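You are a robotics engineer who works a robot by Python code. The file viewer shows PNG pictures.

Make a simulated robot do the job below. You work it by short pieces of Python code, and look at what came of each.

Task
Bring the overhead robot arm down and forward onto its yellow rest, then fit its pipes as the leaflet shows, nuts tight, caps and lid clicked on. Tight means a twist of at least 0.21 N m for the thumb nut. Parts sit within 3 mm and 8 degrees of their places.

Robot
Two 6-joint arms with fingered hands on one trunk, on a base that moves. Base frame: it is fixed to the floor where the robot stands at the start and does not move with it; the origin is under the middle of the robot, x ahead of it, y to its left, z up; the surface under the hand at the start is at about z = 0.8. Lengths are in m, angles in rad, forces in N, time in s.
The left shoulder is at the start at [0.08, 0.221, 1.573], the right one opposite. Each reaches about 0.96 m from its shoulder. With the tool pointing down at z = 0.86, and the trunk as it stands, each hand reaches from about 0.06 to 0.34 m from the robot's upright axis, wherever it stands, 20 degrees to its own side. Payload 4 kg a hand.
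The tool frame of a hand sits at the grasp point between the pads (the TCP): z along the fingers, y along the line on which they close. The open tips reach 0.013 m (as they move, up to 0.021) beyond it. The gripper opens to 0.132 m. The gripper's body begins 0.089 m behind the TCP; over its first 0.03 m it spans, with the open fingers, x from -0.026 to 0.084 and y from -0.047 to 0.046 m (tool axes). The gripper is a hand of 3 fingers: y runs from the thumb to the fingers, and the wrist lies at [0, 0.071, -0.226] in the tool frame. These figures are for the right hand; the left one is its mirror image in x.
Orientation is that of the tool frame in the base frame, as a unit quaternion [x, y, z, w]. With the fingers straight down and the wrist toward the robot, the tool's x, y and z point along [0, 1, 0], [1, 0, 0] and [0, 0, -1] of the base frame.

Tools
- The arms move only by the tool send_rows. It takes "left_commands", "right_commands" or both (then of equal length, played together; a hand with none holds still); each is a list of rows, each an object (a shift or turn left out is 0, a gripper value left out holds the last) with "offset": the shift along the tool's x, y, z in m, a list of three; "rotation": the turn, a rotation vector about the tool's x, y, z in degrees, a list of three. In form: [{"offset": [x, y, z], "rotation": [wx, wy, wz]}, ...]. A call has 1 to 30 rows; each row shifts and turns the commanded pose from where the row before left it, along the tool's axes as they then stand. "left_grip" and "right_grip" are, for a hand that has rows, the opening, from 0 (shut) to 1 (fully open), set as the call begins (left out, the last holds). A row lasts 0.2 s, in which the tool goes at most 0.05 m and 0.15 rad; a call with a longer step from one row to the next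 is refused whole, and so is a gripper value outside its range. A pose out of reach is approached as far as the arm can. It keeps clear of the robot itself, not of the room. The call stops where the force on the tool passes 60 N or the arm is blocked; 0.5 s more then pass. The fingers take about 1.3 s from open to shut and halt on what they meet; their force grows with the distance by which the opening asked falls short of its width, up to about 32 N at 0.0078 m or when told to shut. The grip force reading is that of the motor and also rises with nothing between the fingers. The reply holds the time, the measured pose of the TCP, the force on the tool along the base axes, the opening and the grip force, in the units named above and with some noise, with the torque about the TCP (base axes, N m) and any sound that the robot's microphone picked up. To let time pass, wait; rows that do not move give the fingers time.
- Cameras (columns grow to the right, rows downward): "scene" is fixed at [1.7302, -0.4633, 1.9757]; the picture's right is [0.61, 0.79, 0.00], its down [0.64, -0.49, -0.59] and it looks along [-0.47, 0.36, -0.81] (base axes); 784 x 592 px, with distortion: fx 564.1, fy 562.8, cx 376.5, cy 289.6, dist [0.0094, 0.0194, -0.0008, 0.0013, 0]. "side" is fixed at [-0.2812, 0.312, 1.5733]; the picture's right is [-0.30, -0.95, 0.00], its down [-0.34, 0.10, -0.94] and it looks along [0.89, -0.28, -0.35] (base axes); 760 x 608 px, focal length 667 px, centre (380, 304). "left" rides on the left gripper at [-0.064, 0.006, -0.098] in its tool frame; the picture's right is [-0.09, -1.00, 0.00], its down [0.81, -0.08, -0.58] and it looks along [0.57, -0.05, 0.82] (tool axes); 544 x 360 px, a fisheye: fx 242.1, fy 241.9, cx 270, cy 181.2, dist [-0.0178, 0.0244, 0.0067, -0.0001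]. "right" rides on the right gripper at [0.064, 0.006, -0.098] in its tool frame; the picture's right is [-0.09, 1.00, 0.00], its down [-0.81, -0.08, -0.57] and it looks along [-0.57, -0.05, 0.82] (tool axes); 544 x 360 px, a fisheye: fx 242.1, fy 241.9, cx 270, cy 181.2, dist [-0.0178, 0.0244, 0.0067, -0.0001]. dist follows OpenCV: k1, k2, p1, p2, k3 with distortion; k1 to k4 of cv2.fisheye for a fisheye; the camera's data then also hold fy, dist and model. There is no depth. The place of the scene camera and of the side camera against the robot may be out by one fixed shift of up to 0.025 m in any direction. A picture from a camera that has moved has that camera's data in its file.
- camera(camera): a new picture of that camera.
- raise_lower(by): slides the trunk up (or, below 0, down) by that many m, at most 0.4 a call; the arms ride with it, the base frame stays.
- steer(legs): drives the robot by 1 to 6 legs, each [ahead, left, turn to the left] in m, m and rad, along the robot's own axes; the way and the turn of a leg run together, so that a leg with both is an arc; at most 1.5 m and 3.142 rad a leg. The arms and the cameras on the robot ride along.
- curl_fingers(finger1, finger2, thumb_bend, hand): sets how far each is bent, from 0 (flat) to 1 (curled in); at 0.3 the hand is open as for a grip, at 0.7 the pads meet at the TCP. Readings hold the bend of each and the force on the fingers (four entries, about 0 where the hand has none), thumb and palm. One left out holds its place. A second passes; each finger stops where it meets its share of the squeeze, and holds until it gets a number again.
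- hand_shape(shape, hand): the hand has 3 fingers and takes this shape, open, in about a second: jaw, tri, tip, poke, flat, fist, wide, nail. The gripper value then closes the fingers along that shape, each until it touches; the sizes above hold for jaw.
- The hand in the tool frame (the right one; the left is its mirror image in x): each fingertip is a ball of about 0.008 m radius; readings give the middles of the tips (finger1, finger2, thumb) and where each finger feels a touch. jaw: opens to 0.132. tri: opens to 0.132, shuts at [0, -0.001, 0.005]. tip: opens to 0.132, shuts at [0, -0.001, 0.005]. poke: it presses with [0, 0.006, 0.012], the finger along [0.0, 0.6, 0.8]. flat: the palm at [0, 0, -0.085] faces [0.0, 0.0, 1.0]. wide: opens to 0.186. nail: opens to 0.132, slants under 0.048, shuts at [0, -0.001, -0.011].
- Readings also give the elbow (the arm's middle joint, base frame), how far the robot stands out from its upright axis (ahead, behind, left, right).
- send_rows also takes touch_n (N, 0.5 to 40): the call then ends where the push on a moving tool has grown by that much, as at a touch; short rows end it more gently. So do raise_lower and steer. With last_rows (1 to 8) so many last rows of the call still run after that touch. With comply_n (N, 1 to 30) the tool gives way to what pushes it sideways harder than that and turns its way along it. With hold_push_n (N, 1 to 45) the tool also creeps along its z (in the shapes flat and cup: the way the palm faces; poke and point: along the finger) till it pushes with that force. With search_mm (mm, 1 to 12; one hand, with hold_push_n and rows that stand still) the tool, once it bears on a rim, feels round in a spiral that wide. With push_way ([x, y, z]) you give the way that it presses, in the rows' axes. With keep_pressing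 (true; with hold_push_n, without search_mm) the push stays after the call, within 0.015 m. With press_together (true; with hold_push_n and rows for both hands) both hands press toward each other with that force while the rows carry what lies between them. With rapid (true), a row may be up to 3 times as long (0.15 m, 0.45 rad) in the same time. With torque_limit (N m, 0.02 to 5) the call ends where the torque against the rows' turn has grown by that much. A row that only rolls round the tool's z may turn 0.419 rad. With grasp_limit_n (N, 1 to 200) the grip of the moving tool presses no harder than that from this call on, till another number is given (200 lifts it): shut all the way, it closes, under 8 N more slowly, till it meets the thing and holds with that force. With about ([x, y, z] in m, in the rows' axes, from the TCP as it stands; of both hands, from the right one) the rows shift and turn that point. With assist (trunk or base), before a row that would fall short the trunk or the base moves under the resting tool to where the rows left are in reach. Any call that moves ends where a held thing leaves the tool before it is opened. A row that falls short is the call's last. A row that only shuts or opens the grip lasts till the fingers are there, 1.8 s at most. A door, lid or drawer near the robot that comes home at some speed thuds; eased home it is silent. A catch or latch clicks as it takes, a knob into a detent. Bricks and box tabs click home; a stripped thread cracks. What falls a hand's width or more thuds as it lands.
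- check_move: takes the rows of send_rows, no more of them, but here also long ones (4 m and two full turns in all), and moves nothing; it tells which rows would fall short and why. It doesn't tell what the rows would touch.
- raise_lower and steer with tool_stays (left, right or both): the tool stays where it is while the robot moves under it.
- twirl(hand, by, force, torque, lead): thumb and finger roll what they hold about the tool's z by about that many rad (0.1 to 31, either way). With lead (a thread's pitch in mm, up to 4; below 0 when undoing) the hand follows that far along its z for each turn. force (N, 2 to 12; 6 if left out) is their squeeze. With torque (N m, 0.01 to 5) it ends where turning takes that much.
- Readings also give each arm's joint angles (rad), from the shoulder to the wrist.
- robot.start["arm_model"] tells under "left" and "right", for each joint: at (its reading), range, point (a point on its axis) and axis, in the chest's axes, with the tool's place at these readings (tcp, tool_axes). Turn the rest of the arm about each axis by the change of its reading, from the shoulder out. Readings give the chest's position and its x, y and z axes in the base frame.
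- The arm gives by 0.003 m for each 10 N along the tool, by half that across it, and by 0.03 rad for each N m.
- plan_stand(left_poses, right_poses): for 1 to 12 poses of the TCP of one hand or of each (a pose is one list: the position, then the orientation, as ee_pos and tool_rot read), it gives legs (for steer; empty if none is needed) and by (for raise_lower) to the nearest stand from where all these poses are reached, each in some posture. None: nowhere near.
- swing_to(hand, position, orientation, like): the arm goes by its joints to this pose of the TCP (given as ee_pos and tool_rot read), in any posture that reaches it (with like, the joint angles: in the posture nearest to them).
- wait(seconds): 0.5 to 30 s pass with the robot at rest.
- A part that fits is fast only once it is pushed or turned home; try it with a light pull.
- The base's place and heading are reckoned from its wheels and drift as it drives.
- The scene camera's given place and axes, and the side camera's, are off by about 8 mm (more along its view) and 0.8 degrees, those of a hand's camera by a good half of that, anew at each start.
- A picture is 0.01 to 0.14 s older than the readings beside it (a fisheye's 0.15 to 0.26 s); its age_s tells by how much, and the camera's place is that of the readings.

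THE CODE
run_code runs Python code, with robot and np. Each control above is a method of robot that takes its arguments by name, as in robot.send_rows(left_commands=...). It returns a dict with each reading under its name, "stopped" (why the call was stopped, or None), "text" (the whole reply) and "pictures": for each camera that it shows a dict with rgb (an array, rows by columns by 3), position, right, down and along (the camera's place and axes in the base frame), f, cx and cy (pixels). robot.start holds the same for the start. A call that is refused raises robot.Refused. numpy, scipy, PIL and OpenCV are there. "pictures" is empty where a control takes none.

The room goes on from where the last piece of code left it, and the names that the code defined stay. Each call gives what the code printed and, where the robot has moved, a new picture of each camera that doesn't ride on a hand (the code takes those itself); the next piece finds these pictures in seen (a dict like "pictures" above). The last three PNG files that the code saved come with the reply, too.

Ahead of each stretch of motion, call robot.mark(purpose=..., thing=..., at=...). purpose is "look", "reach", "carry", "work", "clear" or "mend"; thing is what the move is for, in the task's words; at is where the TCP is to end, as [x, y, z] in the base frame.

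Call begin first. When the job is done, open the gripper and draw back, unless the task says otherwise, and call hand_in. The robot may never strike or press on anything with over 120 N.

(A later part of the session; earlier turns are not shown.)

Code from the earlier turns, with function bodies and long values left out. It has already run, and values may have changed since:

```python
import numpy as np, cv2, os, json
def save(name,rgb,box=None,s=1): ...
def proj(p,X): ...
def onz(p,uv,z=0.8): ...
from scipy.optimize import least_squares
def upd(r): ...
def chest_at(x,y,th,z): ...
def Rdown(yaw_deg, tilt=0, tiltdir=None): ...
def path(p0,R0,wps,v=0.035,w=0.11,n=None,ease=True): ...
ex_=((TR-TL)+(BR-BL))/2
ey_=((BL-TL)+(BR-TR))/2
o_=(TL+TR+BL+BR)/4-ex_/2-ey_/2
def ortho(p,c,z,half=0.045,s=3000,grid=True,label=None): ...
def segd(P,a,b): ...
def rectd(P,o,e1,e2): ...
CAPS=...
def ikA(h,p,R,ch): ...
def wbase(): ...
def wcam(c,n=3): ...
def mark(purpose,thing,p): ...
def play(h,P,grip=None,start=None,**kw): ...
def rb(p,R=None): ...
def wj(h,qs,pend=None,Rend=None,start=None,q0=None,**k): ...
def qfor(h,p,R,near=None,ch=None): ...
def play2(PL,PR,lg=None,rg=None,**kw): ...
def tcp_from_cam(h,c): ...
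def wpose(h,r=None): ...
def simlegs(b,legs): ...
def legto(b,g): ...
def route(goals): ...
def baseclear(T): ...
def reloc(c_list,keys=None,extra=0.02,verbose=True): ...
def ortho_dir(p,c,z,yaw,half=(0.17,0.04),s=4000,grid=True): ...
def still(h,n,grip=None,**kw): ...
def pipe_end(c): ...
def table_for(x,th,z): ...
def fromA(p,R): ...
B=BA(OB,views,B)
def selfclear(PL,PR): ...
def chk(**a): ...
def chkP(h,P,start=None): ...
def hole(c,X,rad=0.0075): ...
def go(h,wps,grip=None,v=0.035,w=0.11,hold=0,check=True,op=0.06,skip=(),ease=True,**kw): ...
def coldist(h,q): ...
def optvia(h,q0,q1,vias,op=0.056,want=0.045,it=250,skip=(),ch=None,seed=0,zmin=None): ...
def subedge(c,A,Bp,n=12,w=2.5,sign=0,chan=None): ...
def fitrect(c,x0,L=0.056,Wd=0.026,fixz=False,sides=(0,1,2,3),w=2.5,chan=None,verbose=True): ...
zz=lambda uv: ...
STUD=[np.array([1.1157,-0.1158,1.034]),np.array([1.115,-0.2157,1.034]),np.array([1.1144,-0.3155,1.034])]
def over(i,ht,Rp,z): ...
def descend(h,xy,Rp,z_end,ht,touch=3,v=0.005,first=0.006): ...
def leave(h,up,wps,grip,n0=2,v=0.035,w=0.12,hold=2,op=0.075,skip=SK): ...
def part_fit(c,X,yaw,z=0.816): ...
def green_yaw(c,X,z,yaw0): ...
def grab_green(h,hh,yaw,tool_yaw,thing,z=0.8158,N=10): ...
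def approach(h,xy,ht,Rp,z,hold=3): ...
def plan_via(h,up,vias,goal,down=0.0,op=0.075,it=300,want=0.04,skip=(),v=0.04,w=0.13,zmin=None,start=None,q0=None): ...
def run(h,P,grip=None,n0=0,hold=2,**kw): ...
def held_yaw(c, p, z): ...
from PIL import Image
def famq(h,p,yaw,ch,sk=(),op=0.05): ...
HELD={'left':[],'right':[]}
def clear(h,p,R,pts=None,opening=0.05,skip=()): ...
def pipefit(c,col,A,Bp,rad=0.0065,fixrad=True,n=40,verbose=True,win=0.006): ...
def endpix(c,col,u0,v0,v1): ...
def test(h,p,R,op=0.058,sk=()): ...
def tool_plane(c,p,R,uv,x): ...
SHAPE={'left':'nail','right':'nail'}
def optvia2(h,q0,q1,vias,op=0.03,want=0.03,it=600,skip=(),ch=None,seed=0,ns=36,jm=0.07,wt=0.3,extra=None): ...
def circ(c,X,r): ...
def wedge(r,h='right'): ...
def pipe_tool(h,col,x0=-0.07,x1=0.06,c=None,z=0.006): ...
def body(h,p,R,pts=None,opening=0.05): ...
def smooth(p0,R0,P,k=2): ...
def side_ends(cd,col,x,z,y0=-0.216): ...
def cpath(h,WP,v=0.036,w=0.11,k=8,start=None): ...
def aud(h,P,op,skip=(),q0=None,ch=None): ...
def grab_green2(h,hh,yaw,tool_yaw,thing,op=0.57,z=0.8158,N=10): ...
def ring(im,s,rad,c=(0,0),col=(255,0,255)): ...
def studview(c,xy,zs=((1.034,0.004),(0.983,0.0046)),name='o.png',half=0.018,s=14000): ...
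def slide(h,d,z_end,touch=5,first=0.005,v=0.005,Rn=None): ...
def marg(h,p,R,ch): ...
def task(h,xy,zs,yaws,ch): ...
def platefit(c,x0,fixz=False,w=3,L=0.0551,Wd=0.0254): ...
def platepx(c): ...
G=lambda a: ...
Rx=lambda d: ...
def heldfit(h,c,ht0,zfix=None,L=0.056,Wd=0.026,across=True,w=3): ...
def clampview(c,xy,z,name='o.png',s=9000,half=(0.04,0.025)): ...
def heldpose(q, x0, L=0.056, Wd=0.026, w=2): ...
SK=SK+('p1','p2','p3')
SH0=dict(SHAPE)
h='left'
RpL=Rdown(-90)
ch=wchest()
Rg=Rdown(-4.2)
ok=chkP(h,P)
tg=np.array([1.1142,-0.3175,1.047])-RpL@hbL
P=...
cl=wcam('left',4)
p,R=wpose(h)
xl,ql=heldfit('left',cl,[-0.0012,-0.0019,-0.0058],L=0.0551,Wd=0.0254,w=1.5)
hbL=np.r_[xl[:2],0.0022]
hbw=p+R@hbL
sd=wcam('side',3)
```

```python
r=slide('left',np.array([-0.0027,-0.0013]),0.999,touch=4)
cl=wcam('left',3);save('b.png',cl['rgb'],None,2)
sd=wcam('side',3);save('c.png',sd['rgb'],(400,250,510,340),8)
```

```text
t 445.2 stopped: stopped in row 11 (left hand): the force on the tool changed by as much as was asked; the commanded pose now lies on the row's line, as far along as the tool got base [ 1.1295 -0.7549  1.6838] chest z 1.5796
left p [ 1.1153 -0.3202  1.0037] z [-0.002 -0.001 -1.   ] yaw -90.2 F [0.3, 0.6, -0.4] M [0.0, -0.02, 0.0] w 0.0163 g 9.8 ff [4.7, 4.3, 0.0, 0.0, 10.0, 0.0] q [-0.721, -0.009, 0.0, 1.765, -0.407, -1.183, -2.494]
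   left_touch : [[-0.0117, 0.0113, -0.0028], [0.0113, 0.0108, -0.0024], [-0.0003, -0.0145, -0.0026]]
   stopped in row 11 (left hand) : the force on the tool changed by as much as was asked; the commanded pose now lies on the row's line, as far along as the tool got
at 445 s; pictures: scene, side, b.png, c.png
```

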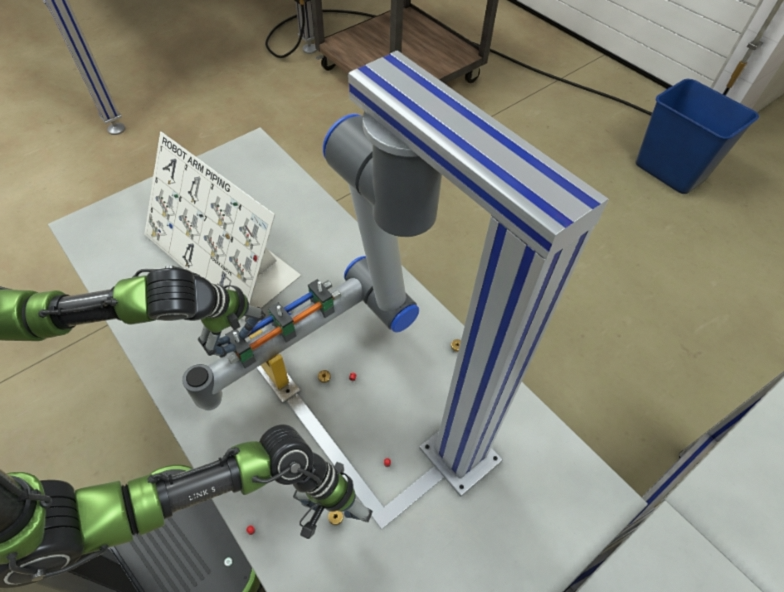

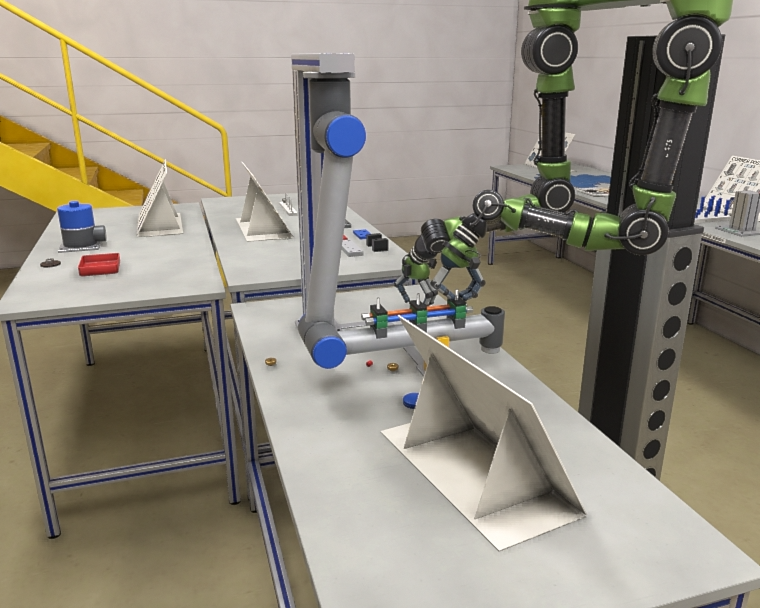

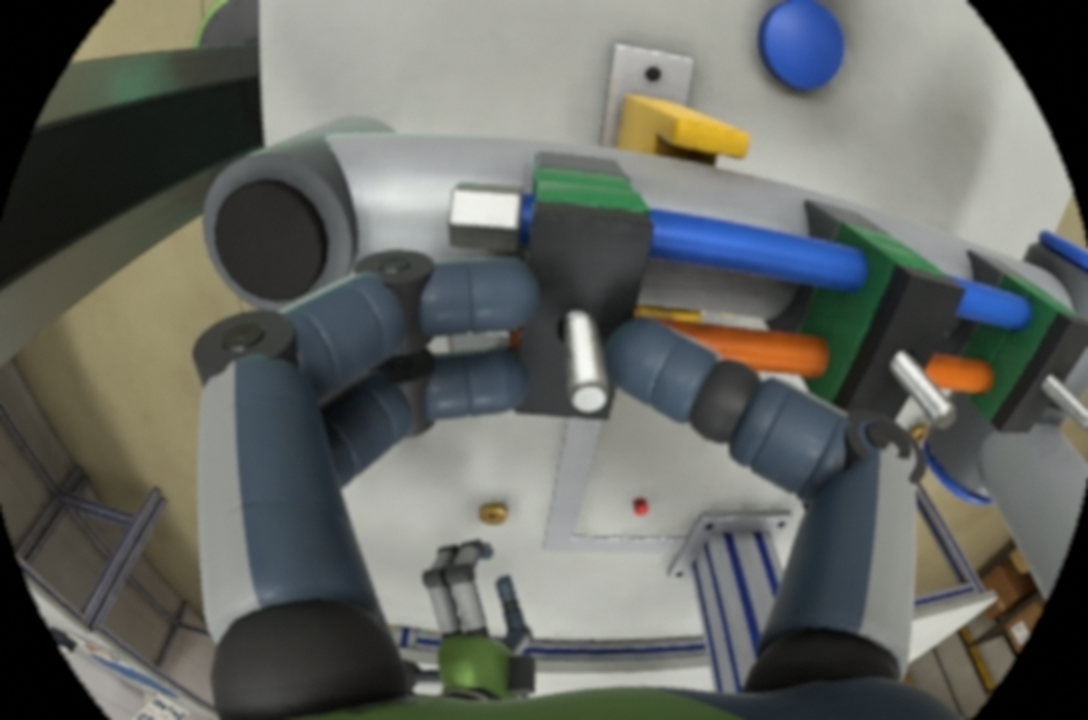

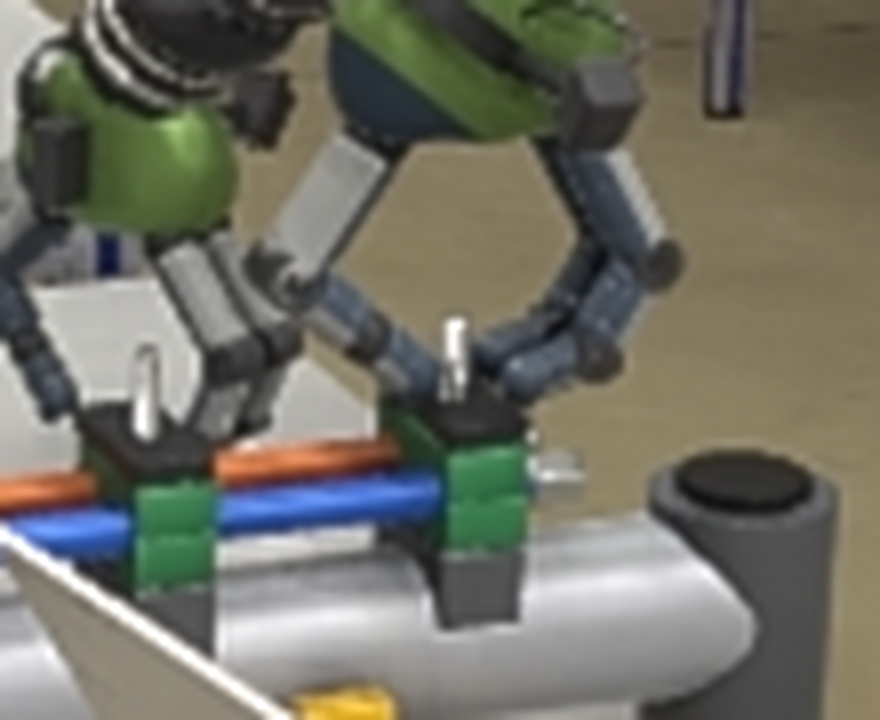

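```python
SHAPE['right']='tip';SHAPE['left']='tip';H0=dict(HELD);HELD['left']=[]
lid=np.array([1.010,-0.1725,0.8135])
def clear_all(h,p,R,pts=None,opening=0.05,skip=(),n=3):
    P,r,nm=body(h,p,R,pts,opening);o={}
    D={k:segd(P,a,b)-c for k,(a,b,c) in CAPS.items() if k not in skip};D['leaf']=rectd(P,o_,ex_,ey_)-.003
    for k,d in D.items():
        d=d-r
        for i in range(len(d)):
            key=nm[i]+'-'+k;o[key]=min(o.get(key,9),round(float(d[i]),3))
    return sorted(o.items(),key=lambda t:t[1])[:n]
for hh in('left','right'):
    for yaw in range(190,340,10):
        R=Rdown(yaw);sol=[s for s in ikA(hh,lid,R,ch) if s[0][5]<0]
        print(hh,yaw,clear_all(hh,lid,R,sol[0][2] if sol else None,0.068),[ (round(float(s[1]),2),s[0].round(2)[[3,5,6]].tolist()) for s in sol])
SHAPE.update(SH0);HELD.update(H0)
```

```text
left 190 [('hand-leaf', 0.007), ('fing-leaf', 0.007), ('hand-fore', 0.029)] []
left 200 [('fing-leaf', 0.001), ('hand-leaf', 0.012), ('hand-fore', 0.029)] []
left 210 [('fing-leaf', 0.002), ('hand-leaf', 0.016), ('hand-fore', 0.029)] []
left 220 [('fing-leaf', 0.002), ('hand-leaf', 0.018), ('cam-leaf', 0.024)] []
left 230 [('fing-leaf', 0.001), ('cam-leaf', 0.018), ('hand-leaf', 0.02)] []
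left 240 [('fing-leaf', 0.007), ('cam-leaf', 0.011), ('hand-leaf', 0.022)] []
left 250 [('cam-leaf', 0.001), ('fing-leaf', 0.017), ('hand-leaf', 0.025)] []
left 260 [('cam-leaf', -0.008), ('hand-leaf', 0.025), ('fing-leaf', 0.027)] []
left 270 [('cam-leaf', -0.014), ('hand-leaf', 0.025), ('hand-c2', 0.026)] []
left 280 [('cam-leaf', -0.011), ('hand-c2', 0.021), ('hand-u2', 0.023)] []
left 290 [('cam-leaf', -0.003), ('hand-c2', 0.015), ('hand-u2', 0.018)] []
left 300 [('cam-leaf', 0.007), ('hand-c2', 0.01), ('hand-u2', 0.013)] []
left 310 [('hand-c2', 0.006), ('hand-u2', 0.009), ('hand-p2', 0.009)] []
left 320 [('hand-c2', 0.004), ('hand-u2', 0.006), ('hand-p2', 0.006)] []
left 330 [('hand-c2', 0.002), ('hand-u2', 0.004), ('hand-p2', 0.005)] []
right 190 [('hand-leaf', 0.007), ('fing-leaf', 0.007), ('hand-fore', 0.029)] []
right 200 [('fing-leaf', 0.001), ('hand-leaf', 0.012), ('cam-restL', 0.024)] []
right 210 [('fing-leaf', 0.002), ('hand-leaf', 0.016), ('cam-restL', 0.018)] []
right 220 [('fing-leaf', 0.002), ('cam-restL', 0.015), ('cam-fore', 0.018)] []
right 230 [('fing-leaf', 0.001), ('cam-fore', 0.01), ('cam-restL', 0.016)] []
right 240 [('cam-fore', 0.003), ('fing-leaf', 0.007), ('cam-restL', 0.021)] []
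right 250 [('cam-fore', -0.003), ('fing-leaf', 0.017), ('cam-c2', 0.022)] []
right 260 [('cam-fore', -0.007), ('cam-c2', 0.024), ('hand-leaf', 0.025)] []
right 270 [('cam-fore', -0.009), ('hand-leaf', 0.025), ('hand-c2', 0.026)] []
right 280 [('cam-fore', -0.009), ('hand-c2', 0.021), ('hand-u2', 0.023)] []
right 290 [('cam-fore', -0.007), ('hand-c2', 0.015), ('hand-u2', 0.018)] []
right 300 [('cam-fore', -0.003), ('hand-c2', 0.01), ('hand-u2', 0.013)] []
right 310 [('cam-fore', 0.002), ('hand-c2', 0.006), ('hand-u2', 0.009)] []
right 320 [('hand-c2', 0.004), ('hand-u2', 0.006), ('hand-p2', 0.006)] []
right 330 [('hand-c2', 0.002), ('hand-u2', 0.004), ('hand-p2', 0.005)] []
at 445 s; pictures: none, as the robot has not moved
```

```python
SHAPE['right']='tip'
def best(hh,xy,zs,yaws,ch,op=0.045,sk=(),tilts=((0,0),)):
    out=[(-1,None,None,None)]
    for y in yaws:
      for t,td in tilts:
        R=Rdown(y,t,td);m=9;q7=None
        for z in zs:
            p=np.array([*xy,z]);sol=[s for s in ikA(hh,p,R,ch) if s[0][5]<0]
            if not sol: m=-1;break
            q,mg,pts=sol[0];cl_=clear(hh,p,R,pts,op,sk)[0]
            m=min(m,mg,(coldist(hh,q)-0.07)*5,q[3]-0.35,cl_*10);q7=q[6] if q7 is None else q7
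        out.append((round(float(m),2),y,t,None if q7 is None else round(float(q7),1)))
    return max(out,key=lambda t:t[0])
import time;t0=time.time();res=[]
for bx in (1.05,1.13,1.2,1.28):
  for by in (-0.755,-0.68,-0.62,-0.58):
    for th in (85,96.5,110):
      for cz in (1.30,1.40,1.50,1.58):
        c_=chest_at(bx,by,np.radians(th),cz)
        a=best('right',(1.324,0.116),(0.814,0.86),range(60,330,30),c_)
        if a[0]<0.1: continue
        s=[best('right',STUD[i][:2],(1.02,1.065),range(210,300,15),c_,0.04,SK) for i in range(3)]
        res.append((bx,by,th,cz,a,s))
print(time.time()-t0)
for r_ in sorted(res,key=lambda t:-min(t[4][0],max(x[0] for x in t[5]))): print(r_)
SHAPE.update(SH0)
```

```text
.28, -0.62, 110, 1.5, (0.31, 300, 0, 2.5), [(0.39, 270, 0, -2.4), (0.38, 285, 0, -2.4), (0.25, 285, 0, -2.3)])
(1.13, -0.58, 110, 1.5, (0.5, 300, 0, 2.2), [(0.3, 270, 0, -2.5), (0.16, 255, 0, -2.1), (-1, None, None, None)])
(1.28, -0.58, 110, 1.5, (0.3, 300, 0, 2.6), [(0.34, 270, 0, -2.3), (0.33, 285, 0, -2.4), (0.19, 285, 0, -2.2)])
(1.28, -0.62, 96.5, 1.4, (0.26, 240, 0, -2.0), [(0.26, 285, 0, -2.7), (0.18, 285, 0, -2.6), (0.06, 285, 0, -2.5)])
(1.28, -0.58, 96.5, 1.4, (0.26, 240, 0, -2.1), [(0.26, 285, 0, -2.7), (0.13, 285, 0, -2.6), (0.02, 285, 0, -2.4)])
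(1.05, -0.62, 110, 1.5, (0.25, 300, 0, 2.0), [(0.31, 255, 0, -2.5), (0.13, 240, 0, -2.1), (-1, None, None, None)])
(1.05, -0.58, 96.5, 1.5, (0.25, 300, 0, 2.0), [(0.36, 255, 0, -2.5), (0.15, 240, 0, -2.1), (-1, None, None, None)])
(1.28, -0.58, 85, 1.4, (0.25, 270, 0, -2.7), [(0.29, 285, 0, -2.7), (0.2, 285, 0, -2.6), (0.08, 285, 0, -2.5)])
(1.05, -0.58, 110, 1.5, (0.5, 300, 0, 2.0), [(0.24, 240, 0, -2.2), (0.06, 240, 0, -2.0), (-1, None, None, None)])
(1.28, -0.68, 110, 1.4, (0.3, 300, 0, 2.6), [(0.24, 270, 0, -2.5), (0.18, 285, 0, -2.7), (0.06, 285, 0, -2.5)])
(1.28, -0.62, 110, 1.4, (0.25, 240, 0, -2.2), [(0.23, 285, 0, -2.7), (0.11, 285, 0, -2.6), (-1, None, None, None)])
(1.2, -0.58, 85, 1.4, (0.35, 300, 0, 2.6), [(0.22, 270, 0, -2.6), (0.16, 285, 0, -2.7), (0.04, 285, 0, -2.5)])
(1.13, -0.62, 85, 1.4, (0.21, 300, 0, 2.4), [(0.25, 270, 0, -2.7), (0.12, 270, 0, -2.6), (0.08, 285, 0, -2.7)])
(1.2, -0.68, 110, 1.4, (0.45, 300, 0, 2.5), [(0.21, 270, 0, -2.7), (0.15, 285, 0, -2.8), (0.04, 285, 0, -2.6)])
(1.13, -0.58, 85, 1.4, (0.48, 300, 0, 2.5), [(0.2, 270, 0, -2.7), (0.14, 285, 0, -2.8), (-1, None, None, None)])
(1.2, -0.62, 96.5, 1.4, (0.38, 300, 0, 2.6), [(0.2, 270, 0, -2.6), (0.14, 285, 0, -2.7), (0.03, 285, 0, -2.6)])
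(1.13, -0.68, 110, 1.4, (0.49, 300, 0, 2.3), [(0.19, 270, 0, -2.8), (0.09, 270, 0, -2.7), (-1, None, None, None)])
(1.13, -0.62, 96.5, 1.4, (0.5, 300, 0, 2.4), [(0.19, 270, 0, -2.7), (0.13, 285, 0, -2.8), (-1, None, None, None)])
(1.28, -0.62, 85, 1.3, (0.26, 240, 0, -2.1), [(0.19, 285, 0, -2.8), (0.03, 285, 0, -2.7), (-1, None, None, None)])
(1.2, -0.58, 96.5, 1.4, (0.34, 300, 0, 2.6), [(0.18, 285, 0, -2.8), (0.1, 285, 0, -2.7), (-1, None, None, None)])
(1.28, -0.58, 110, 1.4, (0.25, 240, 0, -2.2), [(0.18, 285, 0, -2.7), (0.06, 285, 0, -2.5), (-1, None, None, None)])
(1.28, -0.58, 96.5, 1.5, (0.17, 300, 0, 2.6), [(0.4, 270, 0, -2.3), (0.38, 285, 0, -2.4), (0.26, 285, 0, -2.2)])
(1.28, -0.68, 96.5, 1.3, (0.23, 240, 0, -2.1), [(0.16, 285, 0, -2.8), (0.04, 285, 0, -2.8), (-1, None, None, None)])
(1.05, -0.68, 110, 1.4, (0.38, 300, 0, 2.2), [(0.15, 255, 0, -2.7), (0.05, 255, 0, -2.6), (-1, None, None, None)])
(1.2, -0.62, 85, 1.4, (0.15, 300, 0, 2.5), [(0.27, 270, 0, -2.6), (0.2, 285, 0, -2.7), (0.09, 285, 0, -2.6)])
(1.2, -0.58, 110, 1.4, (0.38, 300, 0, 2.6), [(0.15, 285, 0, -2.8), (0.04, 285, 0, -2.6), (-1, None, None, None)])
(1.28, -0.755, 110, 1.3, (0.15, 300, 0, 2.6), [(0.18, 270, 0, -2.7), (0.05, 285, 0, -2.8), (-1, None, None, None)])
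(1.05, -0.58, 85, 1.4, (0.5, 300, 0, 2.3), [(0.14, 270, 0, -2.8), (0.07, 270, 0, -2.7), (-1, None, None, None)])
(1.05, -0.58, 96.5, 1.4, (0.5, 300, 0, 2.3), [(0.14, 270, 0, -2.8), (-1, None, None, None), (-1, None, None, None)])
(1.13, -0.58, 96.5, 1.4, (0.48, 300, 0, 2.5), [(0.14, 270, 0, -2.7), (0.07, 285, 0, -2.8), (-1, None, None, None)])
(1.2, -0.62, 110, 1.4, (0.4, 300, 0, 2.6), [(0.14, 285, 0, -2.8), (0.09, 285, 0, -2.7), (-1, None, None, None)])
(1.13, -0.62, 110, 1.4, (0.5, 300, 0, 2.4), [(0.13, 270, 0, -2.7), (-1, None, None, None), (-1, None, None, None)])
(1.28, -0.58, 85, 1.3, (0.26, 240, 0, -2.2), [(0.13, 285, 0, -2.8), (-1, None, None, None), (-1, None, None, None)])
(1.05, -0.62, 85, 1.4, (0.12, 240, 0, -2.4), [(0.18, 255, 0, -2.6), (0.12, 270, 0, -2.8), (-1, None, None, None)])
(1.05, -0.62, 96.5, 1.4, (0.5, 300, 0, 2.3), [(0.12, 255, 0, -2.6), (0.01, 255, 0, -2.6), (-1, None, None, None)])
(1.2, -0.755, 110, 1.3, (0.26, 300, 0, 2.5), [(0.11, 270, 0, -2.8), (-1, None, None, None), (-1, None, None, None)])
(1.28, -0.62, 96.5, 1.3, (0.26, 240, 0, -2.2), [(0.1, 285, 0, -2.8), (-1, None, None, None), (-1, None, None, None)])
(1.13, -0.58, 110, 1.4, (0.5, 300, 0, 2.4), [(0.09, 270, 0, -2.7), (-1, None, None, None), (-1, None, None, None)])
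(1.2, -0.62, 85, 1.3, (0.3, 300, 0, 2.7), [(0.09, 285, 0, -2.9), (-1, None, None, None), (-1, None, None, None)])
(1.28, -0.68, 110, 1.3, (0.25, 240, 0, -2.3), [(0.09, 285, 0, -2.8), (-1, None, None, None), (-1, None, None, None)])
(1.05, -0.62, 110, 1.4, (0.5, 300, 0, 2.2), [(0.08, 255, 0, -2.7), (-1, None, None, None), (-1, None, None, None)])
(1.2, -0.68, 96.5, 1.3, (0.34, 300, 0, 2.6), [(0.08, 270, 0, -2.7), (-1, None, None, None), (-1, None, None, None)])
(1.13, -0.755, 110, 1.3, (0.24, 300, 0, 2.4), [(0.07, 270, 0, -2.9), (-1, None, None, None), (-1, None, None, None)])
(1.05, -0.58, 110, 1.4, (0.5, 300, 0, 2.3), [(0.05, 255, 0, -2.6), (-1, None, None, None), (-1, None, None, None)])
(1.13, -0.68, 96.5, 1.3, (0.45, 300, 0, 2.5), [(0.04, 270, 0, -2.8), (-1, None, None, None), (-1, None, None, None)])
(1.2, -0.58, 85, 1.3, (0.26, 300, 0, 2.7), [(0.04, 285, 0, -2.9), (-1, None, None, None), (-1, None, None, None)])
(1.28, -0.58, 96.5, 1.3, (0.26, 240, 0, -2.3), [(0.04, 285, 0, -2.8), (-1, None, None, None), (-1, None, None, None)])
(1.13, -0.62, 85, 1.3, (0.41, 300, 0, 2.5), [(0.02, 270, 0, -2.8), (-1, None, None, None), (-1, None, None, None)])
(1.2, -0.62, 96.5, 1.3, (0.29, 300, 0, 2.7), [(0.02, 285, 0, -2.9), (-1, None, None, None), (-1, None, None, None)])
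(1.2, -0.68, 110, 1.3, (0.35, 300, 0, 2.6), [(0.01, 285, 0, -2.9), (-1, None, None, None), (-1, None, None, None)])
(1.05, -0.68, 96.5, 1.3, (0.48, 300, 0, 2.4), [(-1, None, None, None), (-1, None, None, None), (-1, None, None, None)])
(1.05, -0.68, 110, 1.3, (0.5, 300, 0, 2.4), [(-1, None, None, None), (-1, None, None, None), (-1, None, None, None)])
(1.05, -0.62, 85, 1.3, (0.5, 300, 0, 2.4), [(-1, None, None, None), (-1, None, None, None), (-1, None, None, None)])
(1.05, -0.62, 96.5, 1.3, (0.5, 300, 0, 2.4), [(-1, None, None, None), (-1, None, None, None), (-1, None, None, None)])
(1.05, -0.62, 110, 1.3, (0.5, 300, 0, 2.4), [(-1, None, None, None), (-1, None, None, None), (-1, None, None, None)])
(1.05, -0.58, 85, 1.3, (0.5, 300, 0, 2.4), [(-1, None, None, None), (-1, None, None, None), (-1, None, None, None)])
(1.05, -0.58, 96.5, 1.3, (0.5, 300, 0, 2.4), [(-1, None, None, None), (-1, None, None, None), (-1, None, None, None)])
(1.05, -0.58, 110, 1.3, (0.45, 300, 0, 2.4), [(-1, None, None, None), (-1, None, None, None), (-1, None, None, None)])
(1.13, -0.68, 110, 1.3, (0.46, 300, 0, 2.5), [(-1, None, None, None), (-1, None, None, None), (-1, None, None, None)])
(1.13, -0.62, 96.5, 1.3, (0.4, 300, 0, 2.6), [(-1, None, None, None), (-1, None, None, None), (-1, None, None, None)])
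(1.13, -0.62, 110, 1.3, (0.42, 300, 0, 2.5), [(-1, None, None, None), (-1, None, None, None), (-1, None, None, None)])
(1.13, -0.58, 85, 1.3, (0.38, 300, 0, 2.6), [(-1, None, None, None), (-1, None, None, None), (-1, None, None, None)])
(1.13, -0.58, 96.5, 1.3, (0.38, 300, 0, 2.6), [(-1, None, None, None), (-1, None, None, None), (-1, None, None, None)])
(1.13, -0.58, 110, 1.3, (0.41, 300, 0, 2.5), [(-1, None, None, None), (-1, None, None, None), (-1, None, None, None)])
(1.2, -0.62, 110, 1.3, (0.31, 300, 0, 2.7), [(-1, None, None, None), (-1, None, None, None), (-1, None, None, None)])
(1.2, -0.58, 96.5, 1.3, (0.26, 300, 0, 2.7), [(-1, None, None, None), (-1, None, None, None), (-1, None, None, None)])
(1.2, -0.58, 110, 1.3, (0.29, 300, 0, 2.7), [(-1, None, None, None), (-1, None, None, None), (-1, None, None, None)])
(1.28, -0.62, 110, 1.3, (0.25, 240, 0, -2.3), [(-1, None, None, None), (-1, None, None, None), (-1, None, None, None)])
(1.28, -0.58, 110, 1.3, (0.25, 240, 0, -2.3), [(-1, None, None, None), (-1, None, None, None), (-1, None, None, None)])
at 445 s; pictures: none, as the robot has not moved
```

```python
SHAPE['right']='tip';SHAPE['left']='tip';HELD['left']=[]
for r_ in sorted(res,key=lambda t:-min(t[4][0],max(x[0] for x in t[5])))[:6]:
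    print(r_);c_=chest_at(r_[0],r_[1],np.radians(r_[2]),r_[3])
    print('   ',{k:best('right',B['X'][k][:2],(0.814,0.86),range(90,345,15),c_,0.035) for k in('cap1','cap2','cap3')})
    print('    lidL',marg('left',lid,Rdown(243),c_),'lidL300',marg('left',lid,Rdown(298),c_),'lidR',marg('right',lid,Rdown(238),c_))
SHAPE.update(SH0);HELD.update(H0)
```

```text
(1.2, -0.62, 110, 1.5, (0.39, 300, 0, 2.3), [(0.4, 270, 0, -2.5), (0.29, 270, 0, -2.3), (0.17, 285, 0, -2.3)])
    {'cap1': (0.35, 330, 0, 2.1), 'cap2': (0.25, 165, 0, -1.3), 'cap3': (0.05, 105, 0, 0.1)}
    lidL (np.float64(0.4767174110678081), array([-0.3814,  0.0329,  0.    ,  1.3936,  0.3849, -0.8148,  2.5253])) lidL300 (np.float64(0.6681472143716314), array([-0.5489,  0.0558,  0.    ,  1.3667, -0.5382, -0.9221, -2.2331])) lidR (np.float64(0.5857657501626712), array([-0.6954,  0.2926,  0.    ,  1.0559, -0.7071, -1.4214, -1.4024]))
(1.2, -0.58, 110, 1.5, (0.5, 300, 0, 2.4), [(0.36, 270, 0, -2.4), (0.24, 270, 0, -2.2), (0.15, 285, 0, -2.2)])
    {'cap1': (0.32, 255, 0, -2.0), 'cap2': (0.12, 150, 0, -1.1), 'cap3': (0.28, 135, 0, 0.8)}
    lidL (np.float64(0.4670546421003756), array([-0.3851, -0.0757,  0.    ,  1.5119,  0.3788, -0.8225,  2.5349])) lidL300 (np.float64(0.5427518416760223), array([-0.5713, -0.0514,  0.    ,  1.4864, -0.5444, -0.9442, -2.2174])) lidR (np.float64(0.5185997913457379), array([-0.7719,  0.2317,  0.    ,  1.1414, -0.6959, -1.4885, -1.3609]))
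(1.13, -0.62, 110, 1.5, (0.37, 300, 0, 2.2), [(0.34, 270, 0, -2.6), (0.22, 255, 0, -2.2), (0.06, 255, 0, -1.9)])
    {'cap1': (0.31, 330, 0, 1.9), 'cap2': (0.29, 165, 0, -1.4), 'cap3': (0.16, 165, 0, -0.7)}
    lidL (np.float64(0.24025336129435004), array([-0.5602,  0.0568,  0.    ,  1.3656,  0.2434, -0.7559,  2.7617])) lidL300 (np.float64(0.6923439873465658), array([-0.716 ,  0.1117,  0.    ,  1.2989, -0.6137, -1.0023, -2.0564])) lidR (np.float64(0.5927469418199531), array([-0.61  ,  0.1106,  0.    ,  1.3004, -0.7072, -1.4144, -1.508 ]))
(1.13, -0.58, 96.5, 1.5, (0.34, 300, 0, 2.2), [(0.39, 270, 0, -2.6), (0.25, 270, 0, -2.4), (0.13, 270, 0, -2.1)])
    {'cap1': (0.35, 255, 0, -2.3), 'cap2': (0.31, 165, 0, -1.4), 'cap3': (0.15, 135, 0, -0.4)}
    lidL (np.float64(0.1734278896043886), array([-0.37  , -0.1947,  0.    ,  1.6263,  0.2012, -0.7549,  2.8285])) lidL300 (np.float64(0.47151126434321167), array([-0.5672, -0.1333,  0.    ,  1.5691, -0.6335, -1.0729, -1.9925])) lidR (np.float64(0.5940061061713249), array([-0.8736,  0.1951,  0.    ,  1.1907, -0.7083, -1.4131, -1.4702]))
(1.2, -0.58, 96.5, 1.5, (0.32, 300, 0, 2.4), [(0.4, 270, 0, -2.4), (0.37, 285, 0, -2.5), (0.25, 285, 0, -2.3)])
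    {'cap1': (0.35, 255, 0, -2.1), 'cap2': (0.27, 180, 0, -1.4), 'cap3': (0.1, 90, 0, 0.5)}
    lidL (np.float64(0.3359973614704334), array([-0.1341, -0.22  ,  0.    ,  1.6486,  0.3925, -0.8211,  2.5117])) lidL300 (np.float64(0.3977604730446894), array([-0.3551, -0.1961,  0.    ,  1.6275, -0.5548, -0.9512, -2.1949])) lidR (np.float64(0.5456709408793271), array([-0.9508,  0.3982,  0.    ,  0.8957, -0.7105, -1.3923, -1.3516]))
(1.28, -0.62, 110, 1.5, (0.31, 300, 0, 2.5), [(0.39, 270, 0, -2.4), (0.38, 285, 0, -2.4), (0.25, 285, 0, -2.3)])
    {'cap1': (0.35, 255, 0, -1.9), 'cap2': (0.24, 180, 0, -1.2), 'cap3': (0.26, 90, 0, 0.9)}
    lidL (np.float64(0.7211175810387465), array([-0.1751,  0.0488,  0.    ,  1.3753,  0.5152, -0.902 ,  2.2809])) lidL300 (np.float64(0.5320226856766572), array([-0.3438,  0.034 ,  0.    ,  1.3924, -0.4162, -0.8319, -2.4699])) lidR (np.float64(0.2103093194971396), array([-0.7696,  0.5974,  0.    ,  0.5603, -0.7197, -1.3232, -1.2207]))
at 445 s; pictures: none, as the robot has not moved
```

```python
h='left';p,R=wpose(h);mark('clear','black plate for stud 3',[0.84,-0.50,1.02])
r=play(h,[(p+[0,0.0003,-0.0005],R),(p+[0,0.0005,0],R),(p+[0,0.0005,0.001],R)],grip=0.31,start=(p,R));HELD['left']=[]
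cl=wcam('left',3);save('b.png',cl['rgb'],None,2)
p,R=wpose(h)
P0=path(p,R,[(p+[0,0,0.045],R)],v=0.018,ease=False)
PL=P0+cpath(h,[((1.05,-0.35,1.065),-85),((0.93,-0.43,1.05),-75),((0.83,-0.49,1.02),-65)],start=P0[-1],v=0.04,w=0.11,k=6)
aud(h,PL,0.041,skip=('s3','p3','u3'));print(chkP(h,PL))
def circfit(c,X,rad,w=3,n=36,fixz=True,fixr=False,angs=None,verbose=True):
    x=np.r_[X,rad]
    for it in range(3):
        E=[]
        for a in (np.linspace(0,2*np.pi,n,endpoint=False) if angs is None else np.radians(angs)):
            d=np.array([np.cos(a),np.sin(a),0]);u0=proj(c,x[:3]+d*x[3]);u1=proj(c,x[:3]+d*(x[3]+0.001));nn=(u1-u0)/np.linalg.norm(u1-u0)
            t=np.arange(-w,w+.01,0.1);pts=(u0+np.outer(t,nn)).astype(np.float32)
            v=cv2.remap(c['rgb'].astype(np.float32),pts[None,:,0],pts[None,:,1],cv2.INTER_CUBIC)[0]
            f=(v[:,0]-v[:,2])/(v.sum(1)+30);g=-np.gradient(cv2.GaussianBlur(f[None].astype(np.float32),(0,0),4)[0]);k=g.argmax()
            if 3<k<len(t)-4: E.append(pts[k])
        E=np.array(E)
        def rs(y):
            Q=np.array([onz(c,e,y[2]) for e in E]);return np.r_[(np.linalg.norm(Q[:,:2]-y[:2],axis=1)-y[3])*2000,(y[2]-X[2])/(1e-5 if fixz else 0.02),(y[3]-rad)/(1e-5 if fixr else 0.02)]
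        s=least_squares(rs,x,loss='cauchy',f_scale=0.4,x_scale=0.001);x=s.x
    if verbose: print('circ',x,'n',len(E),'res',np.median(np.abs(s.fun)).round(2))
    return x
cr=wcam('right',6);pR,RR=wpose('right')
u=hole(cr,np.r_[B['X']['nut2'][:2],0.813],0.006);print(u,onz(cr,u,0.813),onz(cr,u,0.816))
im=np.hstack([ortho(cr,onz(cr,u,z)[:2],z,0.022,14000) for z in (0.814,)]);Image.fromarray(im).save('a.png')
```

```text
t 446.9 stopped: None base [ 1.1295 -0.7549  1.6838] chest z 1.5797
left p [ 1.1133 -0.3202  1.0042] z [-0.003 -0.    -1.   ] yaw -90.2 F [-0.1, 0.4, -0.3] M [0.0, -0.01, 0.02] w 0.0411 g 0.1 ff [0.0, 0.0, 0.1, 0.1, 0.0, 0.0] q [-0.719, -0.009, 0.0, 1.768, -0.407, -1.185, -2.496]
left 13 clear [31, 46, 61, 67, 80, 98, 122, 141, 164, 190, 218, 240, 250] (0.031, 'fing-blue') ikerr 0.0001 jm 0.07 col 0.059 dq 0.16 qend [ 0.15 -0.62  0.    2.28 -0.14 -0.97 -2.93]
True
[269.3919 128.3786] [ 1.4628 -0.3406  0.813 ] [ 1.4633 -0.3418  0.816 ]
at 447 s; pictures: scene, side, b.png, a.png
```

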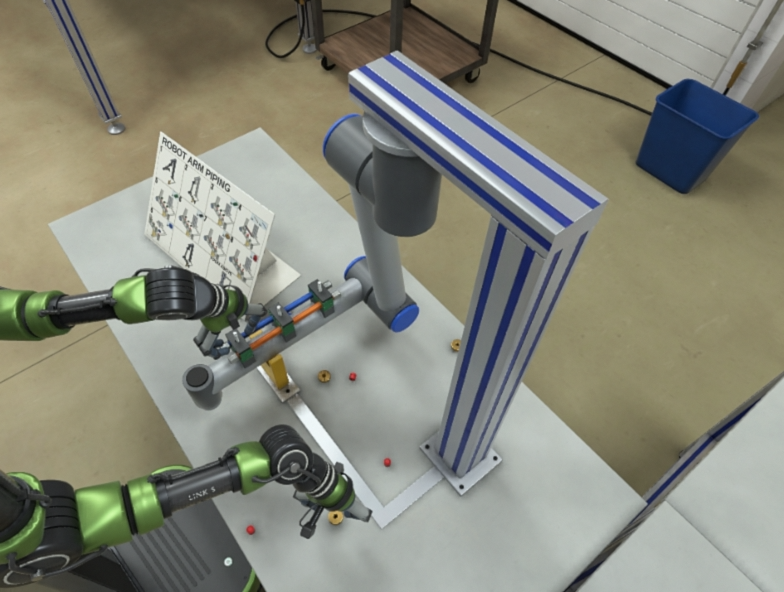

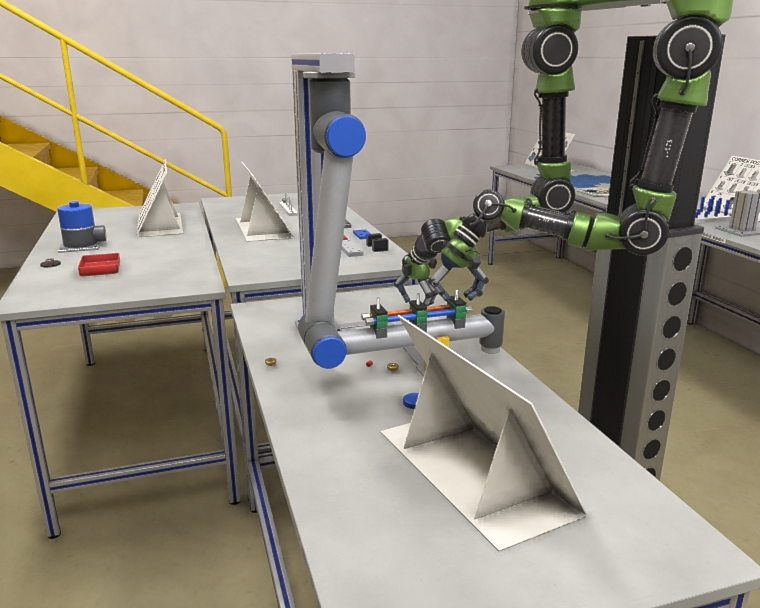

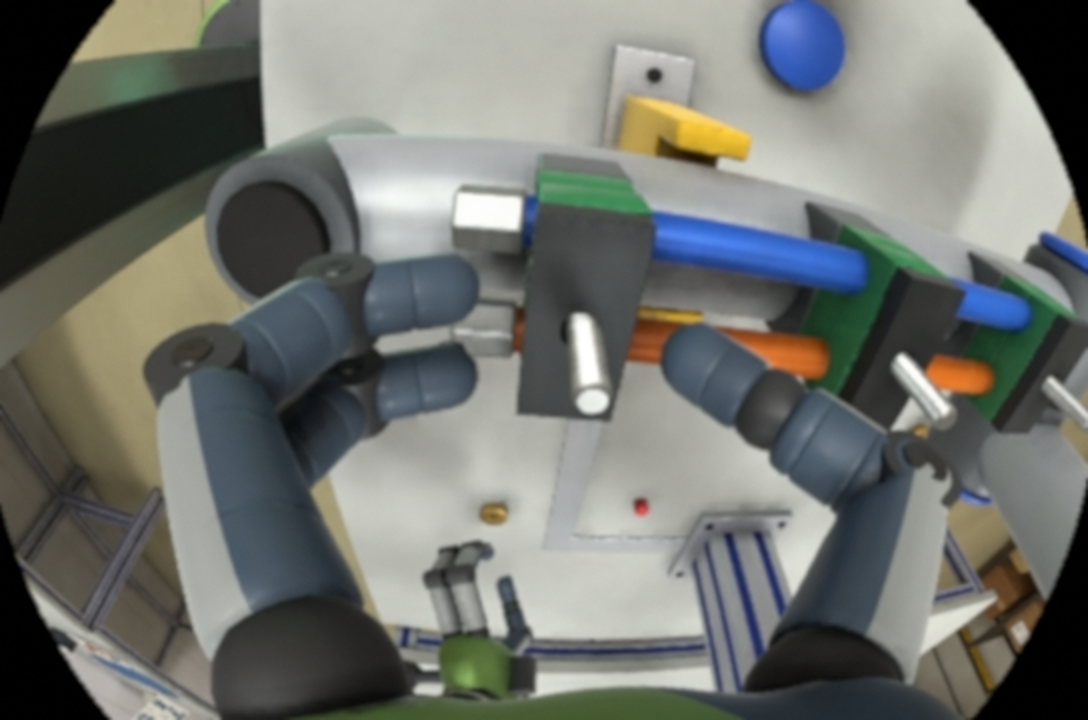

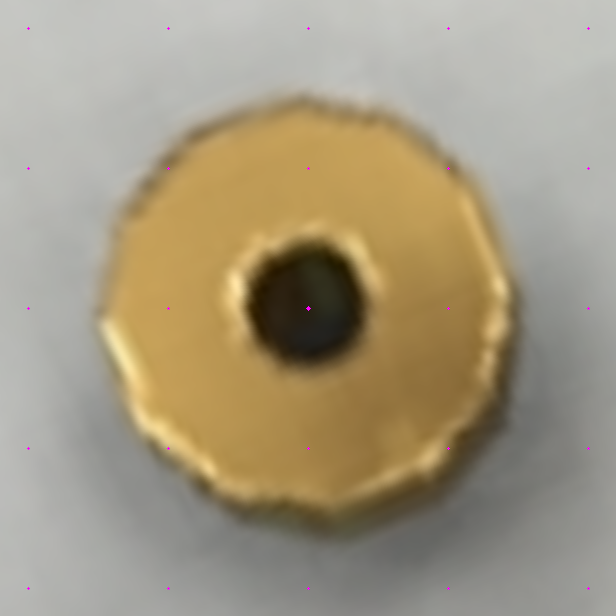

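```python
PL=P0+cpath(h,[((1.03,-0.34,1.07),-78),((0.87,-0.39,1.07),-40),((0.72,-0.47,1.06),10)],start=P0[-1],v=0.04,w=0.115,k=6)
aud(h,PL,0.041,skip=('s3','p3','u3'));print(chkP(h,PL))
print(clear('left',PL[-1][0]+[-0.02,0.175,-0.08],PL[-1][1],None,0.041))
```

```text
left 21 clear [31, 46, 61, 67, 80, 97, 112, 130, 150, 170, 191, 209, 218, 227, 236, 245, 253, 261, 265, 267, 268] (0.031, 'fing-blue') ikerr 0.0001 jm 0.33 col 0.106 dq 0.08 qend [ 0.31 -0.27  0.    2.18 -0.68 -1.68 -1.97]
True
(0.076, 'fing-leaf')
at 447 s; pictures: scene, side
```

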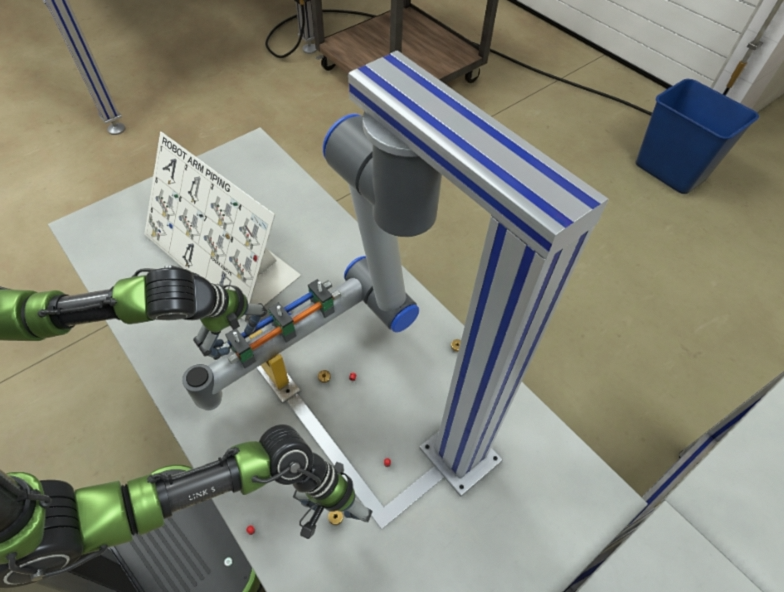

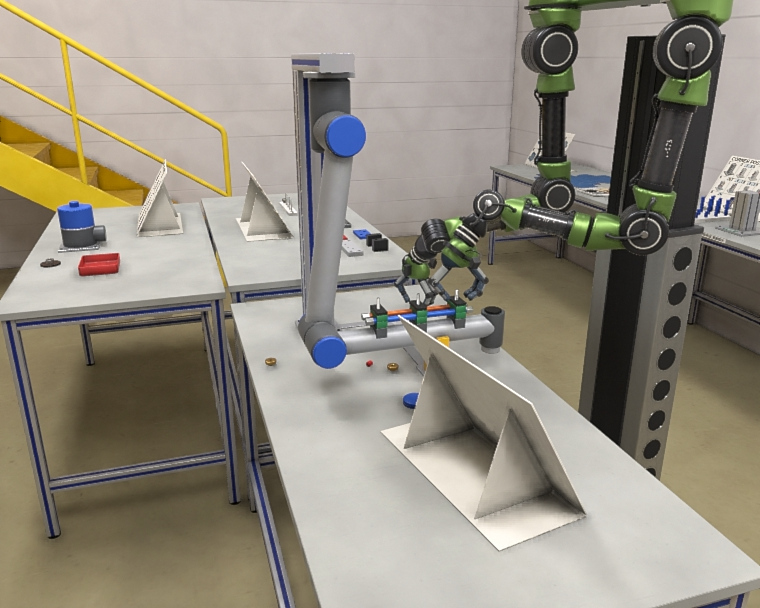

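```python
r=play('left',PL)
h='right';n2=np.array([1.4629,-0.3408]);mark('reach','thumb nut for stud 3',np.r_[n2,0.816])
r=upd(robot.hand_shape(shape='tip',hand='right'));SHAPE['right']='tip';SH0=dict(SHAPE)
Rg=Rdown(210)
r=go(h,[(np.r_[n2,0.832],Rg)],v=0.008,grip=0.36,hold=2,op=0.048)
cr2=wcam('right',6);save('b.png',cr2['rgb'],None,2)
u2=hole(cr2,np.r_[n2,0.814],0.006);print(u2,onz(cr2,u2,0.813),onz(cr2,u2,0.816))
for z in (0.811,0.814,0.817): circfit(cr2,onz(cr2,u2,z),0.015,angs=np.r_[np.arange(30,215,10)]);circfit(cr,onz(cr,u,z),0.015,angs=np.r_[np.arange(30,215,10)])
Image.fromarray(ortho(cr2,onz(cr2,u2,0.814)[:2],0.814,0.025,14000)).save('a.png');print(r['right_fingertips'])
```

```text
t 451.5 stopped: None base [ 1.1295 -0.7549  1.6838] chest z 1.5789
left p [ 0.72   -0.4701  1.0608] z [ 0.004  0.    -1.   ] yaw 10.0 F [0.3, -0.4, -0.1] M [0.01, 0.02, -0.04] w 0.0411 g 0.0 ff [0.0, 0.1, 0.1, 0.1, 0.1, 0.0] q [0.309, -0.284, 0.0, 2.197, -0.674, -1.681, -1.976]
right rows 8 ikerr 0.0001 jointmargin 0.96 max dq 0.03 clear (0.093, 'hand-table', 5) qend [ 0.34 -0.16  0.    1.41 -0.68 -0.85 -1.97]
t 454.5 stopped: None base [ 1.1295 -0.7549  1.6838] chest z 1.5789
right p [ 1.4626 -0.3399  0.8324] z [-0.002 -0.    -1.   ] yaw -149.9 F [-0.1, 0.2, -0.6] M [0.0, 0.03, 0.01] w 0.0478 g 0.1 ff [0.0, 0.1, 0.0, 0.0, 0.0, 0.0] q [0.34, -0.182, 0.0, 1.429, -0.672, -0.85, -1.97]
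   left_mean force : [-0.03, -0.18, 0.09]
   right_mean force : [0.14, 0.19, 0.06]
[271.8701 153.1067] [ 1.4621 -0.3392  0.813 ] [ 1.4628 -0.3407  0.816 ]
circ [ 1.4617 -0.3385  0.811   0.015 ] n 19 res 0.13
circ [ 1.4625 -0.3401  0.811   0.0151] n 19 res 0.28
circ [ 1.4624 -0.3399  0.814   0.0147] n 19 res 0.16
circ [ 1.463  -0.3412  0.814   0.0148] n 19 res 0.14
circ [ 1.4631 -0.3414  0.817   0.0143] n 19 res 0.14
circ [ 1.4636 -0.3423  0.817   0.0145] n 19 res 0.26
[[0.0113, 0.0315, 0.005], [-0.0116, 0.0304, 0.0046], [-0.0001, -0.0323, 0.0035]]
at 454 s; pictures: scene, side, b.png, a.png
```

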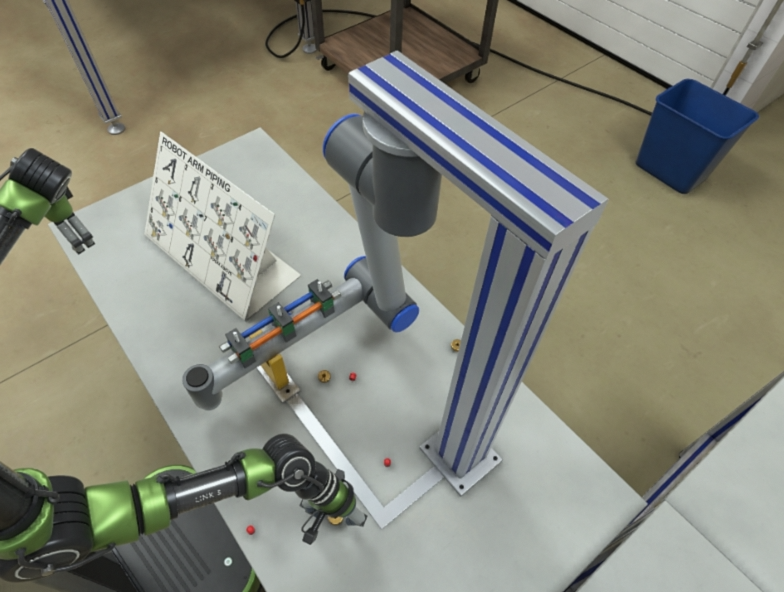

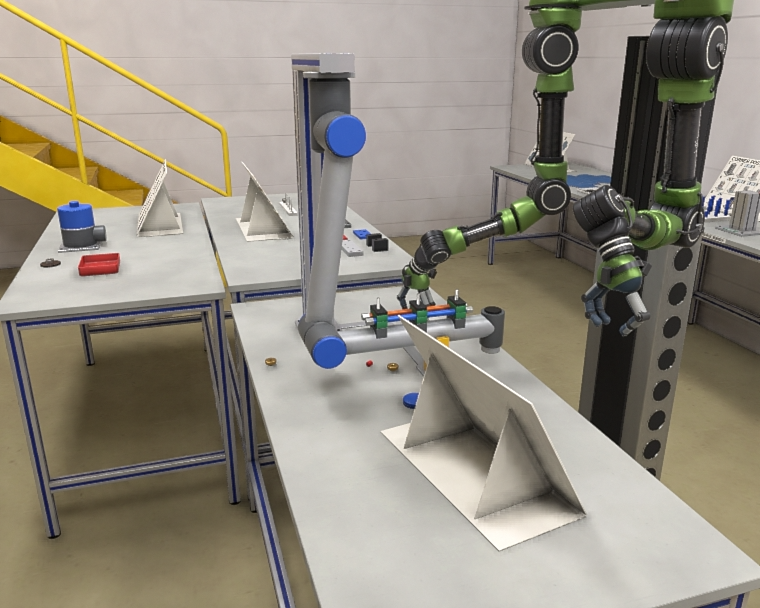

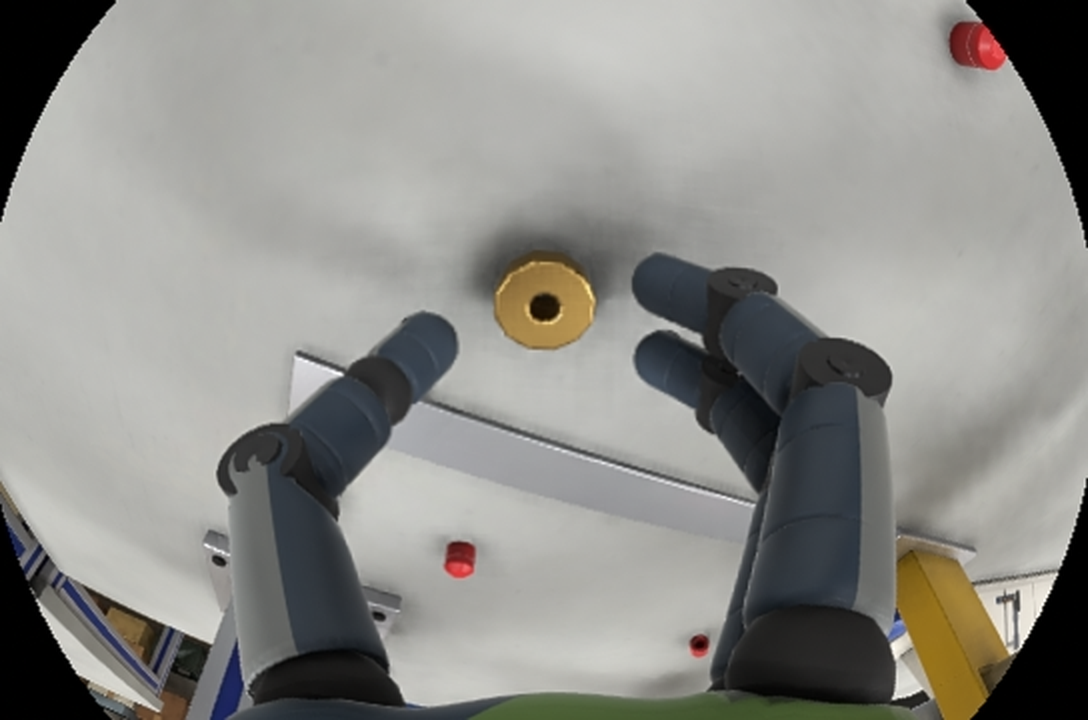

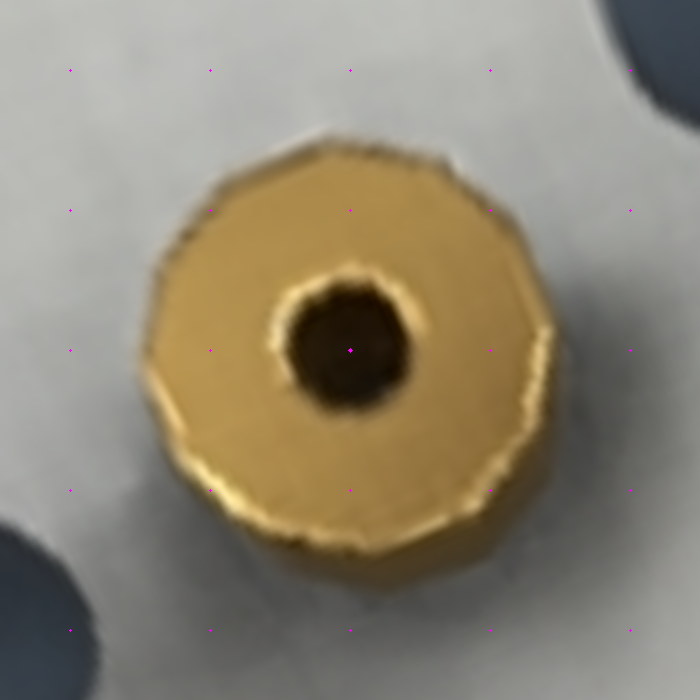

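```python
tg=np.array([1.4622,-0.3395,0.812])-Rg@np.array([0,0.001,0])
p,R=wpose(h)
P=path(p,R,[(tg+[0,0,0.007],Rg)],v=0.005,ease=False)+[(tg+[0,0,d],Rg) for d in (0.0045,0.0025,0.001)]
r=play(h,P,start=(p,R),touch_n=2)
c=wcam('right',4);p,R=wpose(h)
def tframe(h,c):
    p,R=wpose(h);q=dict(c);q['position']=R.T@(c['position']-p)
    for k in('right','down','along'): q[k]=R.T@c[k]
    return q
def nutfit(h,c,z0=0.001,y0=0.001,angs=None):
    q=tframe(h,c);u=hole(q,np.array([0,y0,z0]),0.006);x=circfit(q,onz(q,u,z0),0.0148,fixz=False,fixr=True,angs=np.r_[np.arange(95,270,8)] if angs is None else angs,w=2.5);print('hole',onz(q,u,x[2]));return x,q
x,q=nutfit(h,c,z0=float(p[2]-0.813))
Image.fromarray(ortho(q,(0,0),x[2],0.035,10000)).save('a.png')
```

```text
t 456.0 stopped: None base [ 1.1295 -0.7549  1.6838] chest z 1.5789
right p [ 1.4624 -0.3414  0.8134] z [-0.002 -0.    -1.   ] yaw -149.8 F [-0.6, 0.3, -0.2] M [0.01, 0.01, -0.01] w 0.0482 g 0.1 ff [0.1, 0.0, 0.0, 0.0, 0.0, 0.0] q [0.342, -0.157, 0.0, 1.346, -0.705, -0.803, -1.923]
circ [-0.0008  0.0009  0.0024  0.0148] n 22 res 0.21
hole [-0.0009  0.0008  0.0024]
at 456 s; pictures: scene, side, a.png
```

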